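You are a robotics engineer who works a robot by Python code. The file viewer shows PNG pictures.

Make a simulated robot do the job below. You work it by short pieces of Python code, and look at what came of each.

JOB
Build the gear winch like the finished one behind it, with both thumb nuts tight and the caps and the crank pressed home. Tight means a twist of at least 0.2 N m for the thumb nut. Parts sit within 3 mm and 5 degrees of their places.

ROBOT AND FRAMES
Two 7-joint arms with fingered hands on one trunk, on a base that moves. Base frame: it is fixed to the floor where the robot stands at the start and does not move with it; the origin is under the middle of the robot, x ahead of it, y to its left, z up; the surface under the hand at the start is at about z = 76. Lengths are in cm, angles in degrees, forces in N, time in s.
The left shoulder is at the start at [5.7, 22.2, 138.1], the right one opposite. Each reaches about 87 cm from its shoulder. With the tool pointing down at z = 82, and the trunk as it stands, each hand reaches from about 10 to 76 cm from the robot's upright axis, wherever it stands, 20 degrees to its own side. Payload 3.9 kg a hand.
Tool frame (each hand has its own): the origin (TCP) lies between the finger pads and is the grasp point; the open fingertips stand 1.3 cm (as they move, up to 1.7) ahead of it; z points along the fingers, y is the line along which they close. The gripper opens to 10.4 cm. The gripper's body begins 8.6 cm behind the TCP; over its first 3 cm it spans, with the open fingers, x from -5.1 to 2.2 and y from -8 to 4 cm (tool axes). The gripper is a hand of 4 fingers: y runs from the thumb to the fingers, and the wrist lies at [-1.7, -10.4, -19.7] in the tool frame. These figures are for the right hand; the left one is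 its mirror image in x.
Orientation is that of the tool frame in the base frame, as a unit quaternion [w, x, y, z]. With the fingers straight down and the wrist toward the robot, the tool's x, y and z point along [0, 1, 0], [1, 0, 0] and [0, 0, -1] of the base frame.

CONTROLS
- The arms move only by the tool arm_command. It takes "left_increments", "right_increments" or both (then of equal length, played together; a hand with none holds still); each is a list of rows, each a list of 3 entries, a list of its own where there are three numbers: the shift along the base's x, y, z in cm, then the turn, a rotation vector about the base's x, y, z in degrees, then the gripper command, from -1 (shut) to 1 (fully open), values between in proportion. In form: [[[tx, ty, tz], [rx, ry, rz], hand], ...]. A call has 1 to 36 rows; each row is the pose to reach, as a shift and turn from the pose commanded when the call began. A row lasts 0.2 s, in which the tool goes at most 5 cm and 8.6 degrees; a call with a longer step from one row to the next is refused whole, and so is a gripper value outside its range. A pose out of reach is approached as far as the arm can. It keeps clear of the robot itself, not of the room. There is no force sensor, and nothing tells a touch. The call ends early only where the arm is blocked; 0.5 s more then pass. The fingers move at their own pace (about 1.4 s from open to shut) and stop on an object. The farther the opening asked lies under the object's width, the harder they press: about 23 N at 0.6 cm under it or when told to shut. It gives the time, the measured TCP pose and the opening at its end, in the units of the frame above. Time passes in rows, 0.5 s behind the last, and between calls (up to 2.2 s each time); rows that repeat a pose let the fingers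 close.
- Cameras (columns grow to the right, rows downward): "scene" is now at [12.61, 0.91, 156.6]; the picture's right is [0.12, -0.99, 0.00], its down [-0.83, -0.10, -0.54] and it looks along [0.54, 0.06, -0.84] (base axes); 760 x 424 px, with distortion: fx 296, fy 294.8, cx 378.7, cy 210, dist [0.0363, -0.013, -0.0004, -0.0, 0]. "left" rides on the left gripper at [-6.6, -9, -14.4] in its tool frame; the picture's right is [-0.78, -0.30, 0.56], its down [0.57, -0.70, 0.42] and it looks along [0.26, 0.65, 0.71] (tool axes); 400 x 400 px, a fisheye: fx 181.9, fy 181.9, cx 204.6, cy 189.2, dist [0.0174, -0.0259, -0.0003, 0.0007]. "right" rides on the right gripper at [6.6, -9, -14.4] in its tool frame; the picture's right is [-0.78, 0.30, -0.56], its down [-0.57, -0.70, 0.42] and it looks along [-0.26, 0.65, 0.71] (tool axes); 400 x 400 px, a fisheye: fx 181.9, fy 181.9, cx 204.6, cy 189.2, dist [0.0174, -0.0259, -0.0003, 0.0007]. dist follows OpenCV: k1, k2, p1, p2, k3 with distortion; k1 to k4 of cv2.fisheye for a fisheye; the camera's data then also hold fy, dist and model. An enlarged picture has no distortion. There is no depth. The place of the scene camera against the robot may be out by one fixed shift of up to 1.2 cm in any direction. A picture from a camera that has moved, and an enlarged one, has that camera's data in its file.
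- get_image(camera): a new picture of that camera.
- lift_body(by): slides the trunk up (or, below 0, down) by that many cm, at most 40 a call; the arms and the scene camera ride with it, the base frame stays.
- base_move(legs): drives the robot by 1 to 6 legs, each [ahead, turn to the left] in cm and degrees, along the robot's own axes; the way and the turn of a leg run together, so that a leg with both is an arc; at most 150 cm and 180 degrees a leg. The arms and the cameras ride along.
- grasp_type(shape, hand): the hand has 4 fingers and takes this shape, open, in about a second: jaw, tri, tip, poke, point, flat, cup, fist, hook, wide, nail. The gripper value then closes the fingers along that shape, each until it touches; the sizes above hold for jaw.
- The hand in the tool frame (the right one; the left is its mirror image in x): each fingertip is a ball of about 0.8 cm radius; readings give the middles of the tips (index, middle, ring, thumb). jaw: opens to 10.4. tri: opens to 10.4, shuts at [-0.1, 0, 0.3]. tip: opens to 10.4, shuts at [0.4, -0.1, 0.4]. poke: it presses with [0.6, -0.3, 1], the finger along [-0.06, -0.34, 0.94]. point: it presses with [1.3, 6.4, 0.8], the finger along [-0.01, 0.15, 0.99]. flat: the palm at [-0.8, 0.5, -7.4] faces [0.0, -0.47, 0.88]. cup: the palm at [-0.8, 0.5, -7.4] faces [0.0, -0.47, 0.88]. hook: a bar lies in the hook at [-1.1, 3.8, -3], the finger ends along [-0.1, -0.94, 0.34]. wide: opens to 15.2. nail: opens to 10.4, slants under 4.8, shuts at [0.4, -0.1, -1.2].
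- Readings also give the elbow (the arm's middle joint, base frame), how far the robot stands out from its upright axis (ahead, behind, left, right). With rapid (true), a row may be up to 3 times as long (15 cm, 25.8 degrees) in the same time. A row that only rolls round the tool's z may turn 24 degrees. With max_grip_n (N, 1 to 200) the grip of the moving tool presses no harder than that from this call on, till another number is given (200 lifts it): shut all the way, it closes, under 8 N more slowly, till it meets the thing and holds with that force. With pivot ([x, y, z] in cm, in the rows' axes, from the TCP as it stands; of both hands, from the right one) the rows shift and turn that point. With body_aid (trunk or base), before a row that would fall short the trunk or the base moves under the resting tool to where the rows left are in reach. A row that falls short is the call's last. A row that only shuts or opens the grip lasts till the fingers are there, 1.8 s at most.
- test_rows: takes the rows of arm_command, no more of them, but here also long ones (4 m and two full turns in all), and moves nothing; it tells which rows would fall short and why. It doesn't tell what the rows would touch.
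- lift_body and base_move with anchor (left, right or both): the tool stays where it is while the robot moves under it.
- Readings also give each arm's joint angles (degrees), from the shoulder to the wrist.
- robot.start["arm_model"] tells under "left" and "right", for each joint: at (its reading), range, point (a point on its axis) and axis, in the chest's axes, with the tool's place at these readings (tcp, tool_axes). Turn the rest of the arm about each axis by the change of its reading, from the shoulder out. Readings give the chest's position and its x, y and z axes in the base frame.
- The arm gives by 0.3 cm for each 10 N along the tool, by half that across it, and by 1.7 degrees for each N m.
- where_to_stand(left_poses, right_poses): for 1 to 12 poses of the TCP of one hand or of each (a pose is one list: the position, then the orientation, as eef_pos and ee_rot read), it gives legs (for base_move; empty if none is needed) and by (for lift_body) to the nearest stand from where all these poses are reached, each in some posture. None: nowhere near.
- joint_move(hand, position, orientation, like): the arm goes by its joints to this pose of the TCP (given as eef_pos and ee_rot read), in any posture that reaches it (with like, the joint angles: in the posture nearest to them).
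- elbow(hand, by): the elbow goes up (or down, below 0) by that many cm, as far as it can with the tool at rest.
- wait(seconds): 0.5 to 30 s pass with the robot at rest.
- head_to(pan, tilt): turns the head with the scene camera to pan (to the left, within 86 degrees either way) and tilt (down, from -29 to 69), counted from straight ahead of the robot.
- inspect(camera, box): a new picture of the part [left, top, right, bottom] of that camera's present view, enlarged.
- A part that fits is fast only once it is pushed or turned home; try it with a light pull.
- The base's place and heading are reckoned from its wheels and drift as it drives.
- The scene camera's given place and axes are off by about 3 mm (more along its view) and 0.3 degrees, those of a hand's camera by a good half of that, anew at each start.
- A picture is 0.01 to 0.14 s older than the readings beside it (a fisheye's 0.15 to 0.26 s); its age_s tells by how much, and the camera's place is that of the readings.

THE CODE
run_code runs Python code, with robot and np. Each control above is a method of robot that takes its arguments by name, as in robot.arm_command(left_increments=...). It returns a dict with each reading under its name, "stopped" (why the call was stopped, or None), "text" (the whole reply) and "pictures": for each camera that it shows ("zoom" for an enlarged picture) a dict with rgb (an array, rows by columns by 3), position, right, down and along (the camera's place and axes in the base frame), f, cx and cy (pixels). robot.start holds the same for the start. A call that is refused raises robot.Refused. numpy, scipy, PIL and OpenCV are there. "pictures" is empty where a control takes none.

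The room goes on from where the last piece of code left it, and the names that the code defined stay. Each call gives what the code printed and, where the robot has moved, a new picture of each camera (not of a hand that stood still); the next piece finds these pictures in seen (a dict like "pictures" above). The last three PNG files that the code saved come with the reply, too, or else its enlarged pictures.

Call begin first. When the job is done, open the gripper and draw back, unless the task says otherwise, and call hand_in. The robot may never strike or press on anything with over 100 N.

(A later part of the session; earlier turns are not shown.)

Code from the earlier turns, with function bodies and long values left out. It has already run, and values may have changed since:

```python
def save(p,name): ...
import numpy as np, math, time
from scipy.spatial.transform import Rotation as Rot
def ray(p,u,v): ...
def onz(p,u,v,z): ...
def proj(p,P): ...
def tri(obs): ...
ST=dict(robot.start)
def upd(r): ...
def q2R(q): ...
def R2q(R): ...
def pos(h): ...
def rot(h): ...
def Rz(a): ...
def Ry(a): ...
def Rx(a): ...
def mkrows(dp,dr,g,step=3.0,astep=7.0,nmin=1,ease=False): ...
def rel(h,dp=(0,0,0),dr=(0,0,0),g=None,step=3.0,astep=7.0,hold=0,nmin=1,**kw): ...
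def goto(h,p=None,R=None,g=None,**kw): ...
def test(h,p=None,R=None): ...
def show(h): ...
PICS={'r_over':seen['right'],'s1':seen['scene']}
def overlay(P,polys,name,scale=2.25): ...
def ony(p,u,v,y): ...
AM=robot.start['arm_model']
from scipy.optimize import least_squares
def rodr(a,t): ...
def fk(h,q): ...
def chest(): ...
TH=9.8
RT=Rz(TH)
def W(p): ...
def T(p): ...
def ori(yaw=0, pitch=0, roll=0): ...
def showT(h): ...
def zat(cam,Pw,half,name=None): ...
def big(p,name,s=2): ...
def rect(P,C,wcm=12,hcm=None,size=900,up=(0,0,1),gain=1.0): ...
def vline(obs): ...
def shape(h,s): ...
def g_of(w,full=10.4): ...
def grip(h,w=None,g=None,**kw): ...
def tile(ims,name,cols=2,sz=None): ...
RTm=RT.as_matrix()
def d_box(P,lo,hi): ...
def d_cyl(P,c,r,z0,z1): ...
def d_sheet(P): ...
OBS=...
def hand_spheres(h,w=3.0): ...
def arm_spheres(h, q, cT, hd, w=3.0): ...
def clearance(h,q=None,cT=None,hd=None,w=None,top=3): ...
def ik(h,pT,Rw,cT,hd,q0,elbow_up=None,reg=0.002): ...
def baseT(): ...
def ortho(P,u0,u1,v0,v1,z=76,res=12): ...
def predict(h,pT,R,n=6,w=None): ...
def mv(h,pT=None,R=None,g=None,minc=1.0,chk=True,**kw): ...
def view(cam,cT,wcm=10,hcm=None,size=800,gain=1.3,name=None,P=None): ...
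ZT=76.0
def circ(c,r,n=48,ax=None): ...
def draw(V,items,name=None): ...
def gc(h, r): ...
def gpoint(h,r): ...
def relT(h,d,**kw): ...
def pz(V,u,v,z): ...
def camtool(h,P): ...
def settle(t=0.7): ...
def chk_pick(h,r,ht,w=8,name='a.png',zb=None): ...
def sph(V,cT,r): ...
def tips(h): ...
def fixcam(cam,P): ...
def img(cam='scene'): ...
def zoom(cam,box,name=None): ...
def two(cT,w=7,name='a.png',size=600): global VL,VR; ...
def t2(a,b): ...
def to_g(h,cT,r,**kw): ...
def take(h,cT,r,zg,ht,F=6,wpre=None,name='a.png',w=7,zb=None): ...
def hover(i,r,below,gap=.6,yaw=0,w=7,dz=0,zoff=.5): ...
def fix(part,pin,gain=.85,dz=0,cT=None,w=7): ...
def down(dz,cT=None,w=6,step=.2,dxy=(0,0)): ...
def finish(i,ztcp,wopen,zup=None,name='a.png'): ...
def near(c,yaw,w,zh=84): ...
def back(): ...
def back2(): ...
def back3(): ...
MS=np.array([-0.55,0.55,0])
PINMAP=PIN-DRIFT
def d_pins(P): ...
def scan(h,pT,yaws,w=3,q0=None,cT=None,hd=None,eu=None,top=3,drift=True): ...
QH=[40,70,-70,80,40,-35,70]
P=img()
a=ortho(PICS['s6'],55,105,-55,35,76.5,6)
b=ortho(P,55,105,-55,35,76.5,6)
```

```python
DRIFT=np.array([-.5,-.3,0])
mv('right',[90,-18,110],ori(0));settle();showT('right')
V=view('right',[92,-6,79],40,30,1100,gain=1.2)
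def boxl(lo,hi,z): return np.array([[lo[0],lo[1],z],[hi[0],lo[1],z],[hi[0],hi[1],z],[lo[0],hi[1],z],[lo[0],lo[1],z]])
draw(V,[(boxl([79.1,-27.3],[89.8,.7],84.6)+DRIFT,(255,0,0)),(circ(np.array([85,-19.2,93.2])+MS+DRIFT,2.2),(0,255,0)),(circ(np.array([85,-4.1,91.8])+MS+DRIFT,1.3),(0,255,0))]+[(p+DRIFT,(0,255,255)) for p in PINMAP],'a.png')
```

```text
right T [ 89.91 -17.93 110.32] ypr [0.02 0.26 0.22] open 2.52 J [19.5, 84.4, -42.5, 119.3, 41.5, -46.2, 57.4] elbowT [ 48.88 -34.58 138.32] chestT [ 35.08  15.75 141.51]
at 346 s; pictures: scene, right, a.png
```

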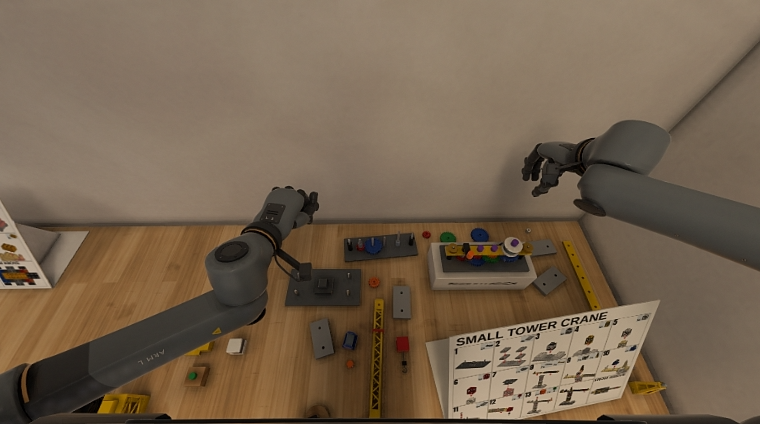

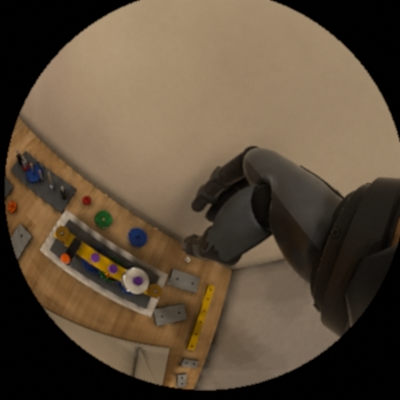

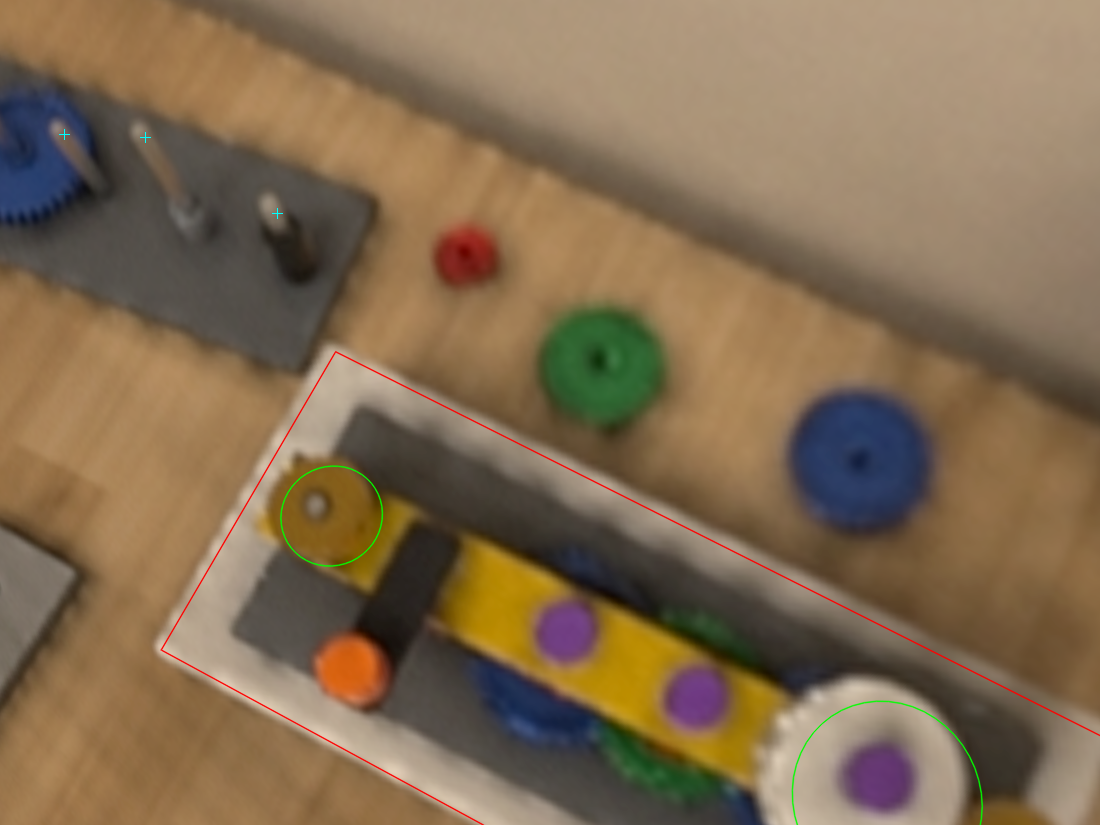

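```python
DRIFT=np.array([-.35,.05,0]);PIN=PINMAP+DRIFT;print(PIN)
RED2=pz(V,465,253,77.2);GREEN=pz(V,599,361,77.2);BLUE2=pz(V,859,460,77.2);print(RED2,GREEN,BLUE2)
mv('right',[93,0,108],ori(-25),g=g_of(3.6));mv('left',[86,42,104],ori(-30,45))
r=upd(robot.lift_body(by=-9.5));showT('right');print(clearance('right'))
mv('left',[93.5,39.3,86.5],ori(-40,45));showT('left')
mv('right',[RED2[0],RED2[1],92],ori(-25));settle();showT('right');print(clearance('right'))
print(predict('right',[RED2[0],RED2[1],77.3],ori(-25)))
```

```text
[[91.6  24.75 82.95]
 [91.87 21.55 82.45]
 [92.2  17.62 82.45]
 [92.52 14.01 82.45]
 [92.88  9.81 85.4 ]
 [93.24  5.55 82.95]]
[96.64  0.1  77.2 ] [95.09 -6.54 77.2 ] [ 96.08 -16.93  77.2 ]
right T [93.   -0.03 98.44] ypr [-25.01  -0.23  -0.11] open 3.34 J [37.1, 46.0, -56.7, 109.8, 18.9, -87.5, 88.2] elbowT [ 60.4  -23.98 116.73] chestT [ 35.13  15.79 131.97]
[(5.3, 'back', 'hand5'), (7.0, 'sheet', 'elbow'), (8.3, 'model', 'hand2')]
left T [93.56 39.23 86.51] ypr [-39.95  45.26   0.14] open 0.0 J [2.8, 18.3, -0.2, 60.1, -57.2, 49.4, 62.6] elbowT [ 46.76  47.11 105.11] chestT [ 35.12  15.79 131.97]
right T [96.53  0.13 91.88] ypr [-24.91   0.09  -0.07] open 3.34 J [37.7, 39.5, -60.4, 94.2, 15.1, -77.4, 88.1] elbowT [ 60.93 -20.78 114.7 ] chestT [ 35.15  15.83 131.96]
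[(1.8, 'back', 'hand5'), (4.7, 'sheet', 'elbow'), (7.6, 'ped', 'hand2')]
(((-0.7, 'sheet', 'elbow'), 0.0), 0.0, array([ 35.,  28., -69.,  67.,   6., -58.,  95.]))
at 355 s; pictures: scene, right, left
```

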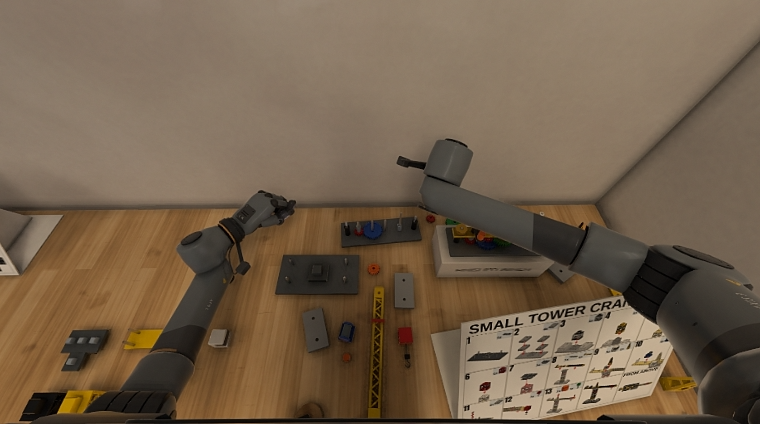

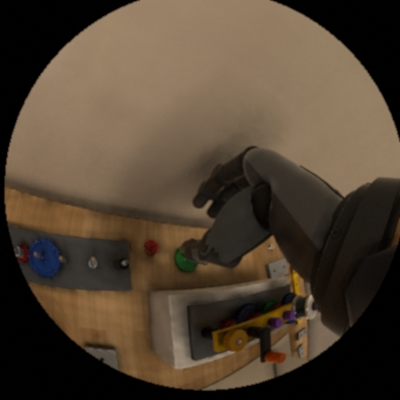

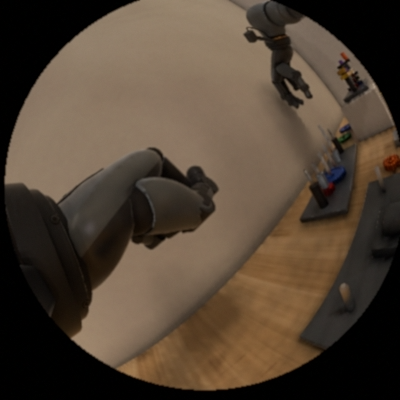

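```python
def armclear(h='right'):
    P,r,nm=arm_spheres(h,ST[h+'_joint angles'],T(ST['chest position'])-DRIFT,ST['robot x, y, heading'][2]-TH,ST[h+'_opening'])
    m=np.array([not n.startswith('hand') for n in nm]);return float((d_sheet(P[m])-r[m]).min())
def elbow_up(want=7,by=6):
    for k in range(3):
        if armclear()>=want: break
        z0=ST['right_elbow'][2];upd(robot.elbow(hand='right',by=by))
        if ST['right_elbow'][2]-z0<.5: break
def sg(pT,R=None,seg=4,want=6,minc=.8,g=None,step=1.5,verbose=True,**kw):
    h='right';p0=T(pos(h));R0=rot(h);pT=np.array(pT,float);rv=np.zeros(3) if R is None else (R*R0.inv()).as_rotvec(degrees=True)
    n=max(1,int(math.ceil(np.linalg.norm(pT-p0)/seg)),int(math.ceil(np.linalg.norm(rv)/15)));log=[]
    for i in range(1,n+1):
        elbow_up(want)
        p=p0+(pT-p0)*i/n;Ri=Rot.from_rotvec(rv*i/n,degrees=True)*R0
        c,e,q=predict(h,p,Ri,n=2)
        if c[0][0]<minc: showT(h);raise RuntimeError('clearance %s'%(c,))
        t=test(h,W(p),Ri)
        if not t.startswith('every'): showT(h);raise RuntimeError(t)
        r=rel(h,W((pT-p0)/n),rv/n,g,step=step,**kw);log.append(round(armclear(),1))
        if r.get('stopped'): break
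    if verbose: print('arm-sheet',log,clearance(h))
r=upd(robot.elbow(hand='right',by=12));showT('right');print(armclear())
sg([RED2[0],RED2[1],86]);showT('right');settle()
A=view('left',[95,0,86],26,24,700);B=view('right',[96,0,80],18,16.6,700);tile([A,B],'a.png')
```

```text
right T [96.53  0.12 91.88] ypr [-24.91   0.09  -0.07] open 3.34 J [66.1, 49.7, -96.9, 97.8, 32.1, -65.9, 111.8] elbowT [ 67.25 -21.85 126.67] chestT [ 35.05  15.76 132.27]
15.157575026179572
arm-sheet [13.3, 11.8] [(1.5, 'back', 'hand5'), (4.1, 'ped', 'hand12'), (6.3, 'model', 'hand16')]
right T [96.75 -0.04 85.87] ypr [-24.91   0.09  -0.07] open 3.34 J [62.0, 43.8, -99.2, 88.1, 28.3, -60.8, 113.9] elbowT [ 67.32 -20.06 123.64] chestT [ 35.03  15.79 132.02]
at 359 s; pictures: scene, right, a.png
```

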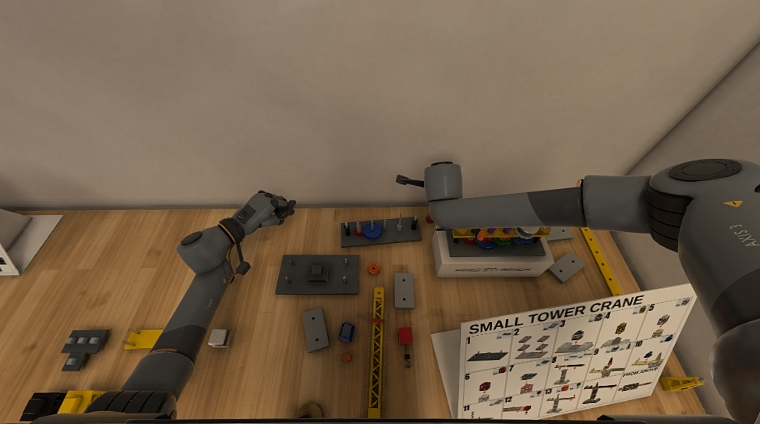

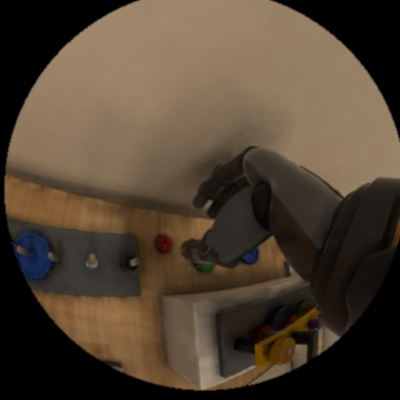

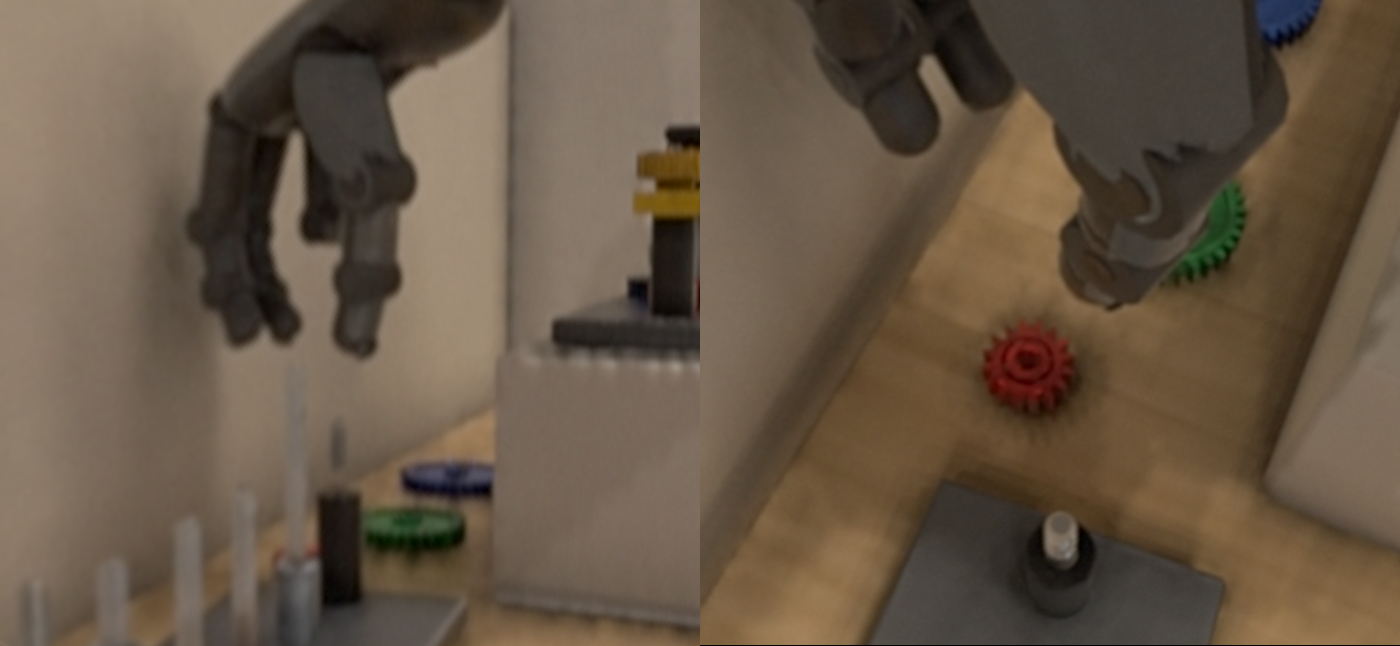

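```python
c=pz(B,327,360,77.2);print(c)
sg(c+[.05,.2,3.7],seg=2.5,step=1);settle();showT('right')
def handov(V,h='right'):
    S=hand_spheres(h,ST[h+'_opening']);Pw=T(pos(h)+rot(h).apply(S[:,:3]));return [(sph(V,p,r),(255,255,0)) for p,r in zip(Pw,S[:,3])]
A=view('left',[93,0,91],30,32,750);draw(A,handov(A),'b.png')
V=chk_pick('right',1.35,1.1,11)
```

```text
[96.68  0.08 77.2 ]
arm-sheet [10.3, 9.2] [(1.7, 'back', 'hand5'), (2.4, 'ped', 'hand13'), (3.8, 'model', 'hand17')]
right T [96.67  0.38 81.06] ypr [-24.91   0.09  -0.07] open 3.34 J [58.4, 37.5, -101.2, 78.4, 25.4, -56.6, 116.2] elbowT [ 67.3  -17.95 120.37] chestT [ 35.03  15.79 132.06]
gpoint [96.7   0.2  80.71] px [399.5  387.11]
at 362 s; pictures: scene, right, b.png, a.png
```

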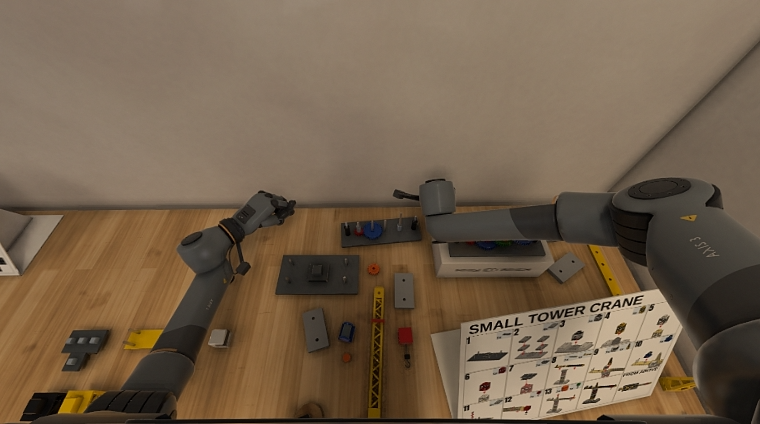

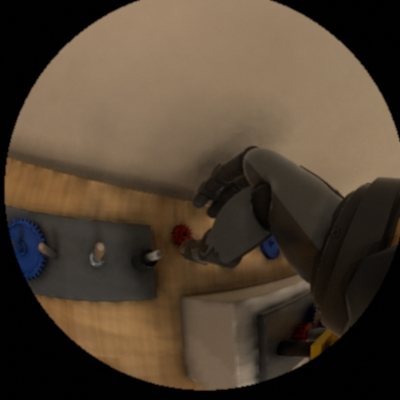

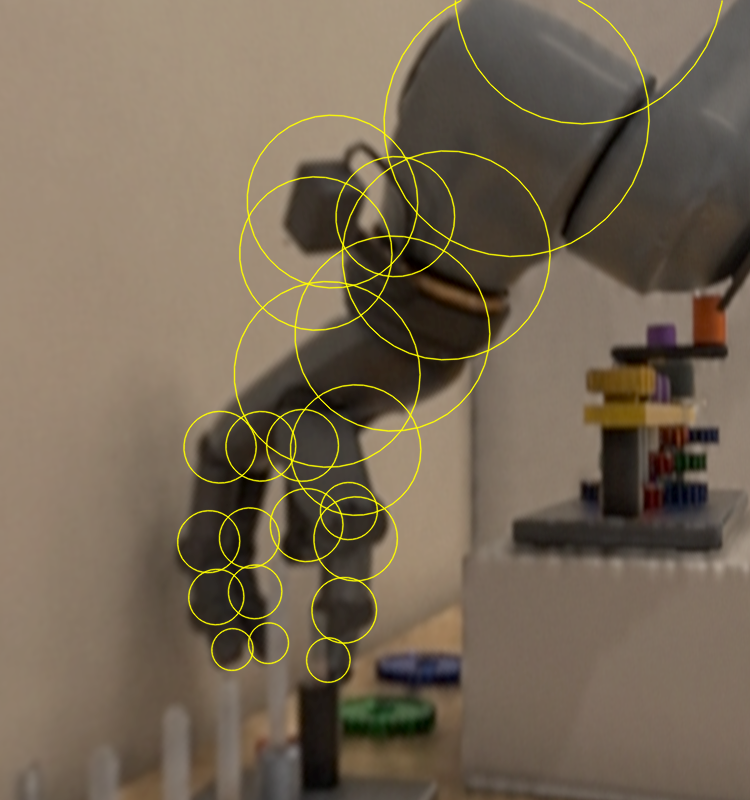

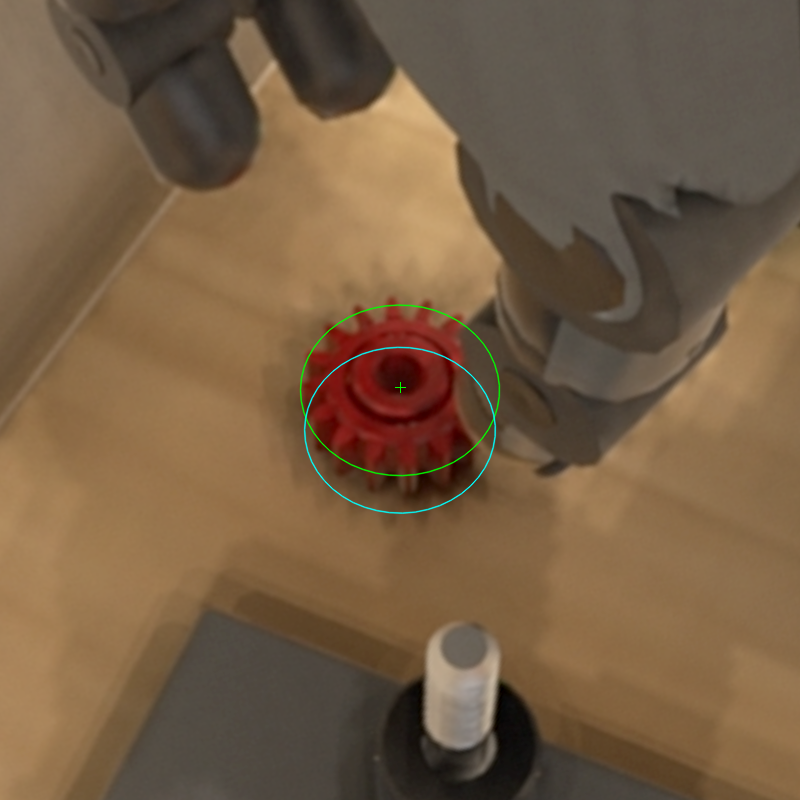

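```python
for h in('right','left'):
    p,R,pts,ax=fk(h,AM[h]['at'])
    for a,b in((2,3),(4,3),(4,5),(6,5)):
        d=pts[b]-pts[a];al=d@ax[a];pe=d-al*ax[a];print(h,a,b,round(al,2),round(np.linalg.norm(pe),2),round(pe@ax[b],2))
def arm_spheres(h,q,cT,hd,w=3.0):
    C=Rz(hd).as_matrix();p,R,pts,ax=fk(h,q);p=C@p+cT;R=C@R;pts=pts@C.T+cT;ax=ax@C.T
    S=hand_spheres(h,w);P=[S[:,:3]@R.T+p];r=[S[:,3]];nm=['hand%d'%i for i in range(len(S))]
    on=lambda a,X:pts[a]+ax[a]*((X-pts[a])@ax[a])
    E=on(4,pts[5]);F=on(4,pts[3]);U=on(2,pts[3])
    for a,b,r0,r1,n,k in[(pts[1],U,7,5.3,7,'upper'),(U,F,5.3,5.3,3,'elbow'),(F,pts[4],5.3,4.4,4,'elbow'),(pts[4],E,4.4,4.0,10,'fore'),(E,pts[5],4.3,4.3,3,'wrist')]:
        P.append(np.linspace(a,b,n));r.append(np.linspace(r0,r1,n));nm+=[k]*n
    return np.vstack(P),np.concatenate(r),nm
def armov(V,h='right'):
    P,r,nm=arm_spheres(h,ST[h+'_joint angles'],T(ST['chest position']),ST['robot x, y, heading'][2]-TH,ST[h+'_opening'])
    return [(sph(V,p,rr),(0,255,0) if not n.startswith('hand') else (255,255,0)) for p,rr,n in zip(P,r,nm) if n not in('upper',)]
A=view('left',[83,-3,100],34,30,750);draw(A,armov(A),'b.png')
B=view('scene',[76,-8,108],50,36,900);draw(B,armov(B),'a.png');print(clearance('right',top=5))
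```

```text
right 2 3 20.25 2.98 0.0
right 4 3 -10.91 2.98 0.0
right 4 5 23.18 6.15 6.15
right 6 5 -5.51 0.01 0.0
left 2 3 -20.24 2.98 -0.0
left 4 3 10.91 2.98 -0.01
left 4 5 -23.18 6.16 -6.16
left 6 5 5.5 0.0 -0.0
[(1.7, 'back', 'hand5'), (2.5, 'ped', 'hand13'), (3.5, 'model', 'wrist'), (9.5, 'sheet', 'fore'), (18.2, 'stand', 'wrist')]
at 362 s; pictures: b.png, a.png
```

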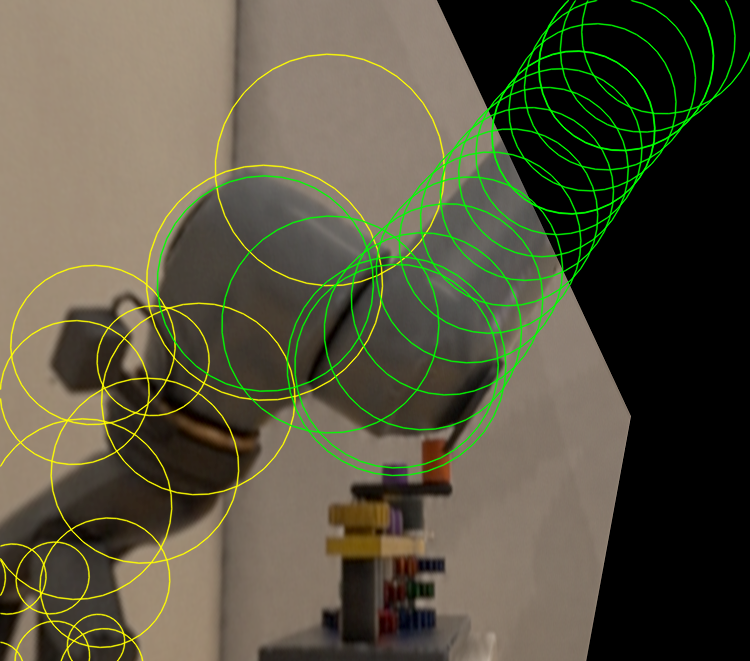

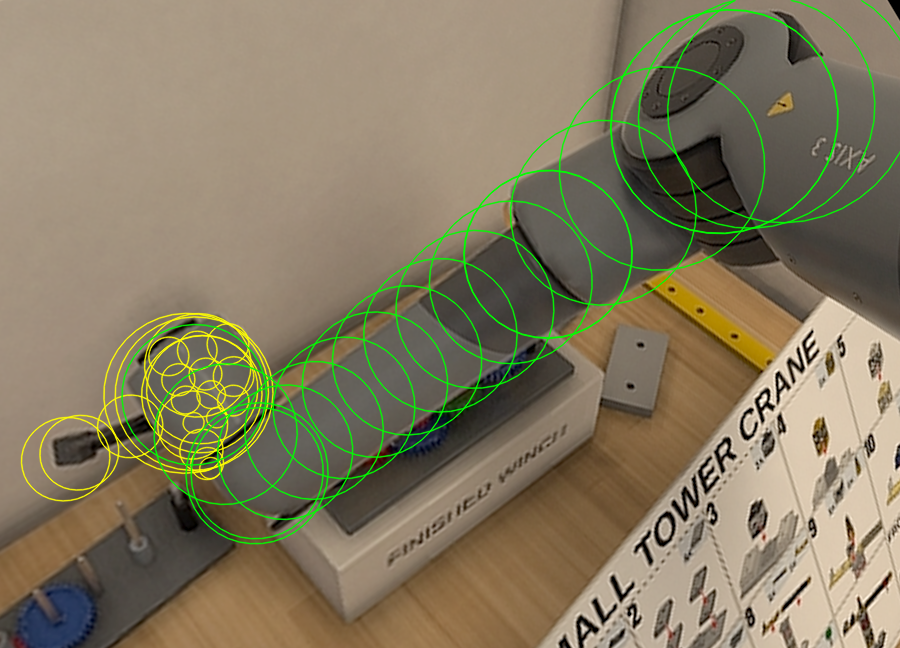

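```python
def hand_spheres(h,w=3.0):
    a=w/2+.8
    S=[(0.85,a,.4,.85),(-1.1,a,.4,.85),(0,-a,.25,.85),(1,a+.9,-1.7,1.1),(-1.1,a+.9,-1.7,1.1),(1.1,max(a+1.3,3.3),-3.8,1.25),(-1.1,max(a+1.3,3.3),-3.8,1.25),(1.1,3,-8,1.3),(-1.1,3,-8,1.3),(-3.5,3,-8,1.4),(-3.3,2.2,-4.3,1.4),(-3,-.5,-4.8,1.4),
       (0,-a-.9,-1.8,1.2),(0,-max(a+1.4,3.8),-5,1.6),(0,-3,-8,2.1),(-1.3,-1,-10.5,3.2),(-1.5,-4.5,-12.5,3.4),(-1.7,-7.1,-15.3,3.7),(6.6,-9.3,-14.7,1.8),(6.9,-9.8,-15.3,2.0),(3,-9,-16,1.8),(-1.7,-10.4,-19.7,4.5)]
    S=np.array(S,float)
    if h=='left': S[:,0]*=-1
    return S
def arm_spheres(h,q,cT,hd,w=3.0):
    C=Rz(hd).as_matrix();p,R,pts,ax=fk(h,q);p=C@p+cT;R=C@R;pts=pts@C.T+cT;ax=ax@C.T
    S=hand_spheres(h,w);P=[S[:,:3]@R.T+p];r=[S[:,3]];nm=['hand%d'%i for i in range(len(S))]
    on=lambda a,X:pts[a]+ax[a]*((X-pts[a])@ax[a])
    E=on(4,pts[5]);F=on(4,pts[3]);U=on(2,pts[3]);E2=E+(E-pts[5])/6.15*1.0
    for a,b,r0,r1,n,k in[(pts[1],U,7,5.3,7,'upper'),(U,F,5.5,5.5,3,'elbow'),(F,pts[4],5.3,4.2,4,'elbow'),(pts[4],E,4.2,3.5,10,'fore'),(E2,pts[5],3.6,3.6,4,'wrist')]:
        P.append(np.linspace(a,b,n));r.append(np.linspace(r0,r1,n));nm+=[k]*n
    return np.vstack(P),np.concatenate(r),nm
print(predict('right',[RED2[0],RED2[1],77.25],ori(-25)))
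def scan2(p,ys,w,eus=(-18,-12,-6,0),cT=None,hd=None,lean=0):
    cT=T(ST['chest position'])-DRIFT if cT is None else np.array(cT,float);hd=ST['robot x, y, heading'][2]-TH if hd is None else hd
    for y in ys:
        for eu in eus:
            R=RT*Ry(-lean)*RT.inv()*ori(y)
            def f(q):
                pp,RR,pts,ax=fk('right',q);C=Rz(hd).as_matrix()
                return np.concatenate([C@pp+cT-(np.array(p)-DRIFT),.5*Rot.from_matrix(C@RR@(RTm.T@R.as_matrix()).T).as_rotvec(degrees=True),[.1*(pts[3][2]-eu)]])
            lo,hi=np.array(AM['right']['range']).T;s=least_squares(f,np.array(QH,float),bounds=(lo+2,hi-2),max_nfev=80)
            print(' ',y,'ez',round(cT[2]+fk('right',s.x)[2][3][2],1),'err',round(float(np.linalg.norm(f(s.x)[:6])),2),np.round(s.x),clearance('right',s.x,cT,hd,w,4))
print('red');scan2([96.7,.2,77.25],[-25,-35],3.4,(-15,-12))
print('green');scan2([95.1,-6.5,77.25],[-65,-75],5.6,(-16,-12,-6))
print('blue');scan2([96.1,-17,77.25],[-65,-72],6.2,(-16,-12,-6))
```

```text
(((1.7, 'model', 'wrist'), 0.0), 0.0, array([  55.,   33., -103.,   70.,   23.,  -52.,  118.]))
red
  -25 ez 117.1 err 0.0 [ 52.  33. -97.  69.  21. -54. 114.] [(1.7, 'back', 'hand5'), (1.9, 'model', 'fore'), (2.3, 'ped', 'hand16'), (6.5, 'sheet', 'elbow')]
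  -25 ez 120.1 err 0.0 [  60.   33. -110.   70.   27.  -50.  122.] [(1.4, 'model', 'wrist'), (1.7, 'back', 'hand5'), (2.3, 'ped', 'hand16'), (9.5, 'sheet', 'fore')]
  -35 ez 117.1 err 0.0 [ 53.  30. -98.  67.  26. -60. 120.] [(1.9, 'back', 'hand5'), (2.4, 'ped', 'hand16'), (3.3, 'model', 'fore'), (7.2, 'sheet', 'elbow')]
  -35 ez 120.1 err 0.0 [  62.   29. -111.   68.   34.  -56.  128.] [(1.9, 'back', 'hand5'), (2.4, 'ped', 'hand16'), (3.0, 'model', 'fore'), (10.3, 'sheet', 'fore')]
green
  -65 ez 116.1 err 0.0 [ 50.  30. -90.  64.  34. -74. 133.] [(1.3, 'ped', 'hand11'), (1.9, 'model', 'hand17'), (4.1, 'back', 'hand5'), (6.3, 'sheet', 'elbow')]
  -65 ez 120.1 err 0.0 [  61.   30. -109.   66.   48.  -68.  141.] [(1.3, 'ped', 'hand11'), (1.9, 'model', 'hand17'), (4.1, 'back', 'hand5'), (10.7, 'sheet', 'elbow')]
  -65 ez 126.1 err 0.0 [  79.   19. -142.   68.   74.  -51.  153.] [(1.3, 'ped', 'hand11'), (1.6, 'model', 'wrist'), (4.1, 'back', 'hand5'), (15.0, 'sheet', 'fore')]
  -75 ez 116.1 err 0.0 [ 52.  26. -90.  58.  41. -77. 138.] [(1.2, 'ped', 'hand11'), (2.3, 'back', 'hand19'), (3.2, 'model', 'hand17'), (7.1, 'sheet', 'elbow')]
  -75 ez 120.1 err 0.0 [  63.   26. -110.   61.   57.  -70.  146.] [(1.2, 'ped', 'hand11'), (2.3, 'back', 'hand19'), (3.2, 'model', 'hand17'), (11.8, 'sheet', 'elbow')]
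  -75 ez 125.5 err 0.01 [  80.   14. -145.   62.   89.  -52.  153.] [(1.2, 'ped', 'hand11'), (2.3, 'back', 'hand19'), (3.2, 'model', 'hand17'), (16.1, 'sheet', 'fore')]
blue
  -65 ez 116.1 err 0.0 [ 44.  39. -82.  62.  30. -67. 124.] [(-2.9, 'model', 'wrist'), (2.3, 'ped', 'hand11'), (3.0, 'back', 'hand5'), (4.4, 'sheet', 'elbow')]
  -65 ez 120.1 err 0.0 [  56.   40. -104.   65.   43.  -61.  134.] [(-2.5, 'model', 'wrist'), (2.3, 'ped', 'hand11'), (3.0, 'back', 'hand5'), (8.6, 'sheet', 'elbow')]
  -65 ez 126.1 err 0.0 [  76.   30. -143.   67.   67.  -44.  149.] [(-1.6, 'model', 'wrist'), (2.3, 'ped', 'hand11'), (3.0, 'back', 'hand5'), (13.8, 'sheet', 'fore')]
  -72 ez 116.1 err 0.0 [ 46.  36. -83.  59.  35. -70. 128.] [(-2.0, 'model', 'wrist'), (1.9, 'back', 'hand19'), (2.2, 'ped', 'hand11'), (5.1, 'sheet', 'elbow')]
  -72 ez 120.1 err 0.0 [  57.   37. -105.   61.   49.  -63.  137.] [(-2.3, 'model', 'wrist'), (1.9, 'back', 'hand19'), (2.2, 'ped', 'hand11'), (9.5, 'sheet', 'elbow')]
  -72 ez 125.8 err 0.0 [  77.   26. -145.   64.   78.  -45.  148.] [(-1.6, 'model', 'wrist'), (1.9, 'back', 'hand19'), (2.2, 'ped', 'hand11'), (14.8, 'sheet', 'fore')]
at 362 s; pictures: none, as the robot has not moved
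```

```python
c=pz(V,400,373,77.2);print(c)
sg([c[0]-.05,c[1]+.2,79.5],ori(-31),seg=2,step=.8);settle();showT('right')
V=chk_pick('right',1.35,1.1,10)
```

```text
[96.77  0.06 77.2 ]
arm-sheet [9.1] [(1.7, 'back', 'hand5'), (2.8, 'ped', 'hand13'), (3.9, 'model', 'hand17')]
right T [96.82  0.27 79.51] ypr [-30.99  -0.06  -0.09] open 3.34 J [56.7, 33.8, -100.1, 73.5, 26.8, -59.0, 119.1] elbowT [ 67.12 -16.6  118.91] chestT [ 35.03  15.79 132.06]
gpoint [96.83  0.09 79.16] px [399.5 384.9]
at 363 s; pictures: scene, right, a.png
```

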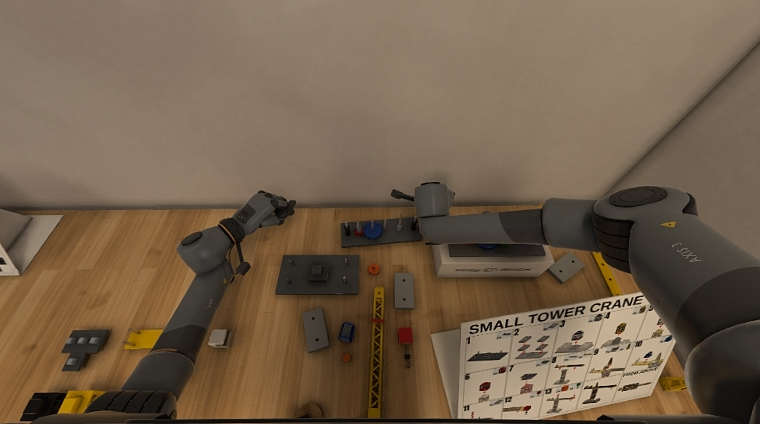

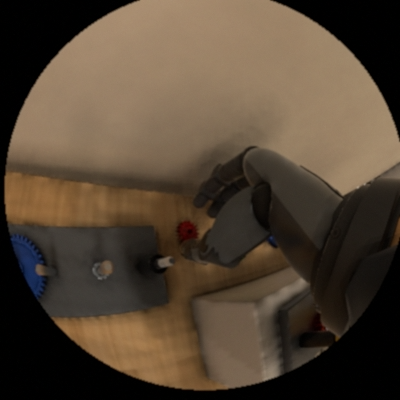

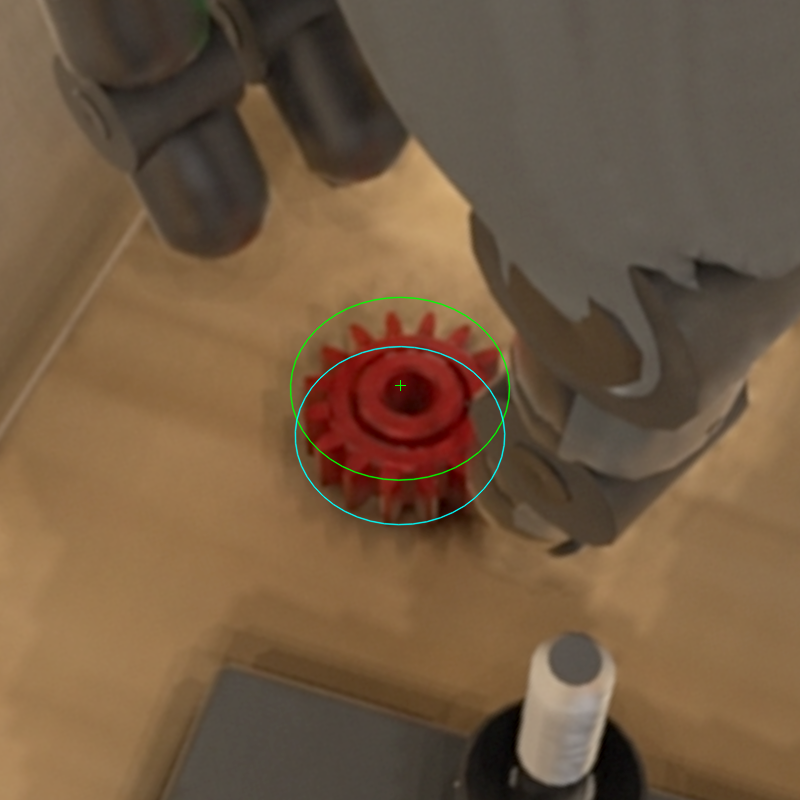

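```python
c=pz(V,408,395,77.2);print(c)
take('right',c,1.35,ZT+.85,1.1,8,None,w=9);showT('right');print(clearance('right'))
```

```text
[96.65  0.25 77.2 ]
residual [ 0.    0.15 -0.13]
residual [ 0.    0.1  -0.14]
gpoint [96.65  0.14 76.99] px [399.5  381.73]
open 1.35 [[0.79, 1.18, 0.38], [-1.07, 1.5, 0.41], [-2.99, -0.68, -5.56], [-0.09, -1.75, 0.39]]
gpoint [96.55  0.45 76.97] px [399.5  381.97]
right T [96.54  0.63 77.32] ypr [-30.9   -0.16  -0.03] open 1.35 J [54.7, 30.7, -100.4, 68.4, 25.8, -56.7, 119.4] elbowT [ 66.95 -15.19 118.13] chestT [ 35.17  15.9  131.99]
[(2.2, 'back', 'hand5'), (2.4, 'ped', 'hand16'), (3.1, 'model', 'fore')]
at 367 s; pictures: scene, right, a.png
```

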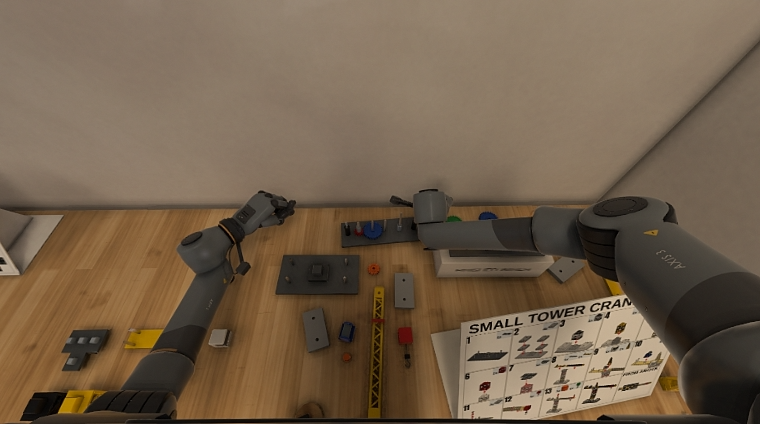

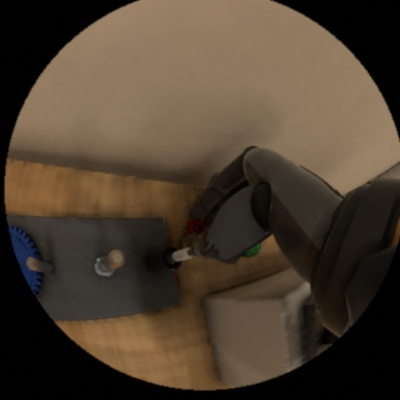

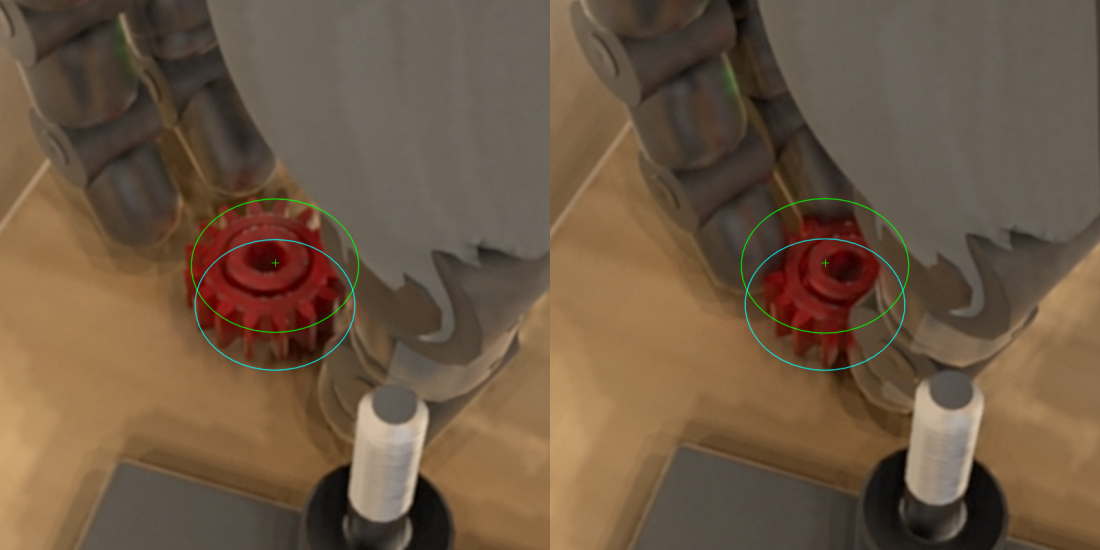

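```python
relT('right',[0,0,1.5],step=.5);settle();print(ST['right_fingertips'],ST['right_opening']);two(gpoint('right',1.35),7,size=450,name='b.png')
```

```text
[[0.8, 1.31, 0.4], [-1.07, 1.5, 0.41], [-2.96, -0.56, -6.26], [0.01, -1.85, 0.29]] 1.25
cams [76.81 44.8  90.31] [92.37 10.53 93.23]
at 369 s; pictures: scene, right, b.png
```

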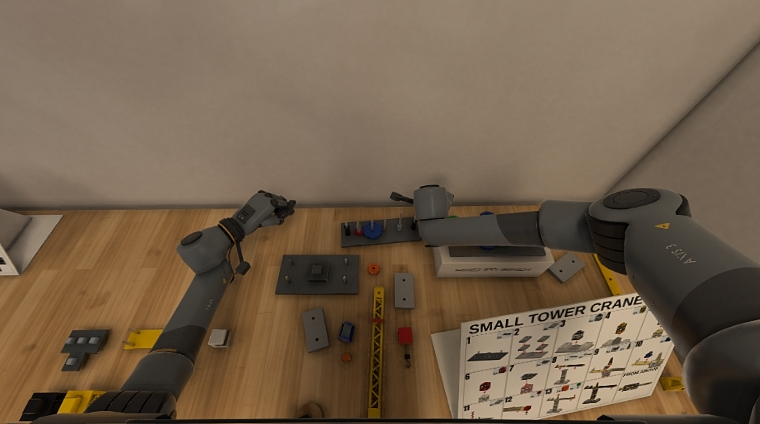

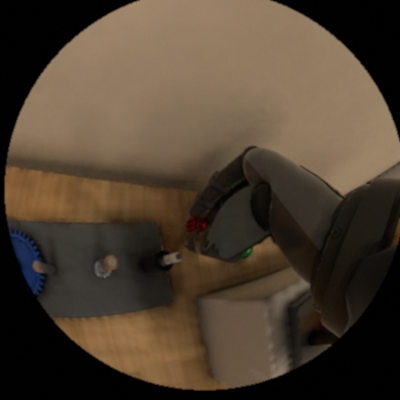

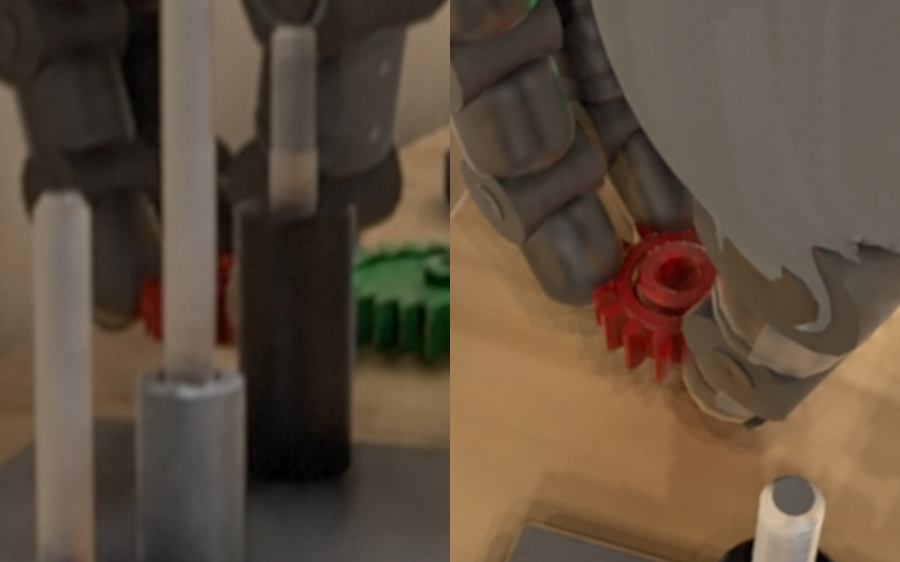

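```python
def hover2(i,r,below,gap=.6,yaw=0,w=7,zoff=.5,zt=90):
    tgt=PIN[i]+[0,0,gap+below];p=tgt+[-.15,.15,.35]
    sg([p[0],p[1],max(zt,p[2]+2)],ori(yaw),seg=6,step=2.5,verbose=False);sg(p+[0,0,1.5],seg=4,verbose=False);settle()
    to_g('right',tgt,r,step=.7);settle();showT('right');print(clearance('right'))
    two(PIN[i]+[0,0,zoff],w)
p=T(pos('right'));sg([p[0],p[1],90],seg=4)
hover2(2,1.35,.9,gap=.8,yaw=0,w=8,zoff=-.5)
```

```text
arm-sheet [10.3, 12.3, 14.3] [(2.2, 'back', 'hand5'), (7.1, 'ped', 'hand2'), (8.4, 'model', 'hand11')]
right T [92.13 17.72 84.5 ] ypr [-0.39 -0.13  0.34] open 1.29 J [63.8, 26.4, -102.2, 84.1, 23.2, -57.4, 105.8] elbowT [ 69.58 -12.12 120.59] chestT [ 35.1   15.83 132.09]
[(6.9, 'back', 'hand5'), (11.5, 'sheet', 'fore'), (13.3, 'model', 'fore')]
cams [76.81 44.81 90.3 ] [83.41 24.15 99.04]
at 379 s; pictures: scene, right, a.png
```

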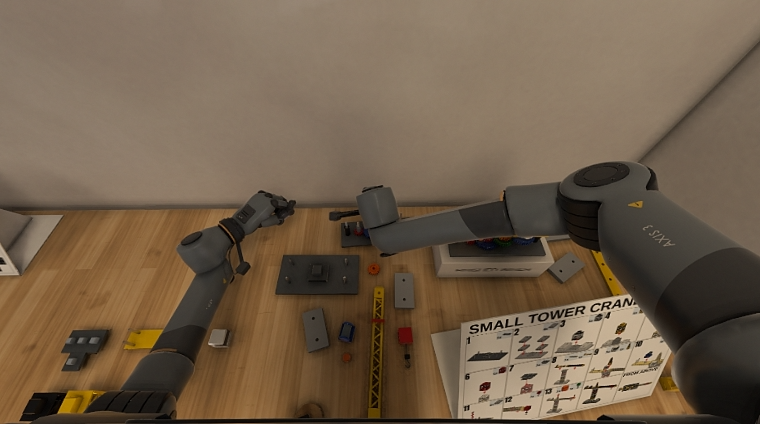

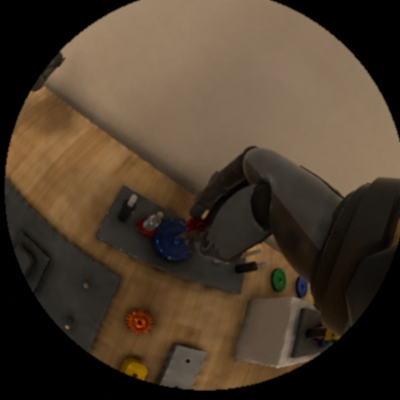

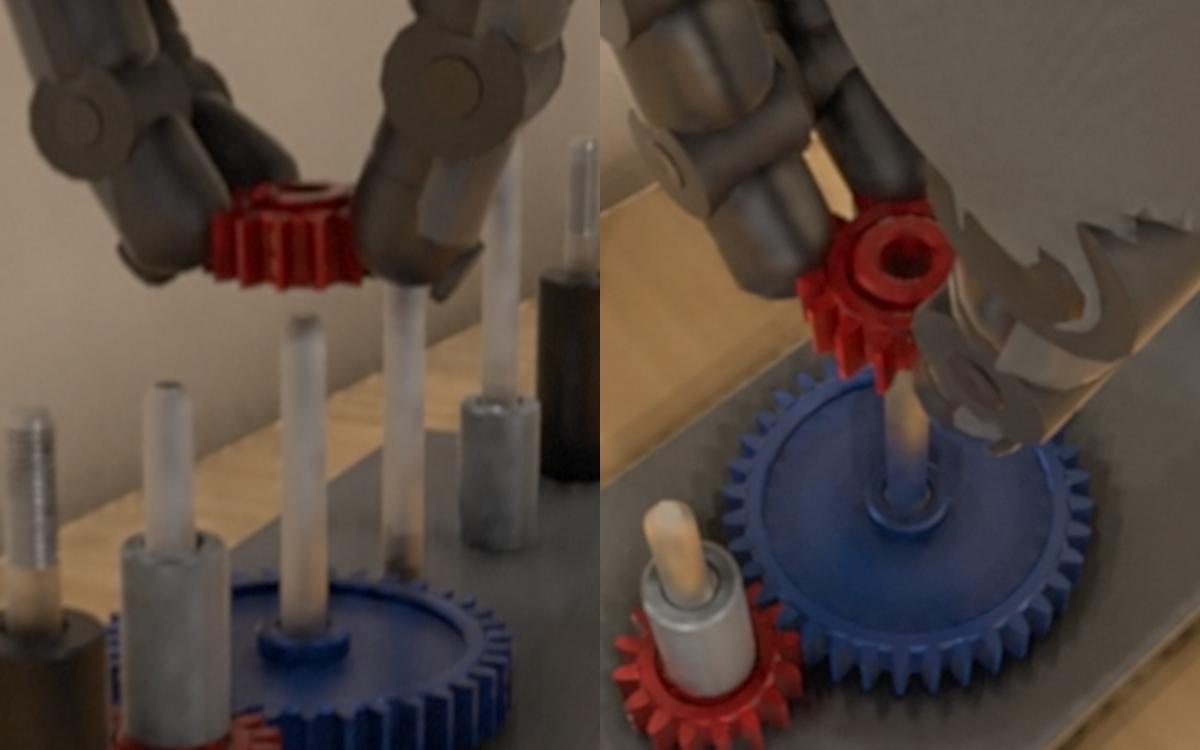

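```python
def go_on(part,pin,i,dz,w=7,lim=.15):
    d=np.array(pin)-np.array(part);d[2]=0
    if np.linalg.norm(d)<lim: print('offset',d);down(dz,PIN[i]+[0,0,-.5],w,dxy=d[:2]*.7)
    else: fix(part,pin,gain=.9,cT=PIN[i]+[0,0,-.5],w=w+1)
top,e1=t2((305,193),(904,258));pin,e2=t2((304,632),(907,494));print(top,e1,pin,e2)
go_on(top,pin,2,1.35)
```

```text
[92.21 17.51 84.4 ] 0.03 [92.27 17.4  78.21] 0.02
offset [ 0.06 -0.11  0.  ]
moved [ 0.07 -0.04 -1.25] 1.42
cams [76.79 44.83 90.3 ] [83.35 24.06 97.75]
at 381 s; pictures: scene, right, a.png
```

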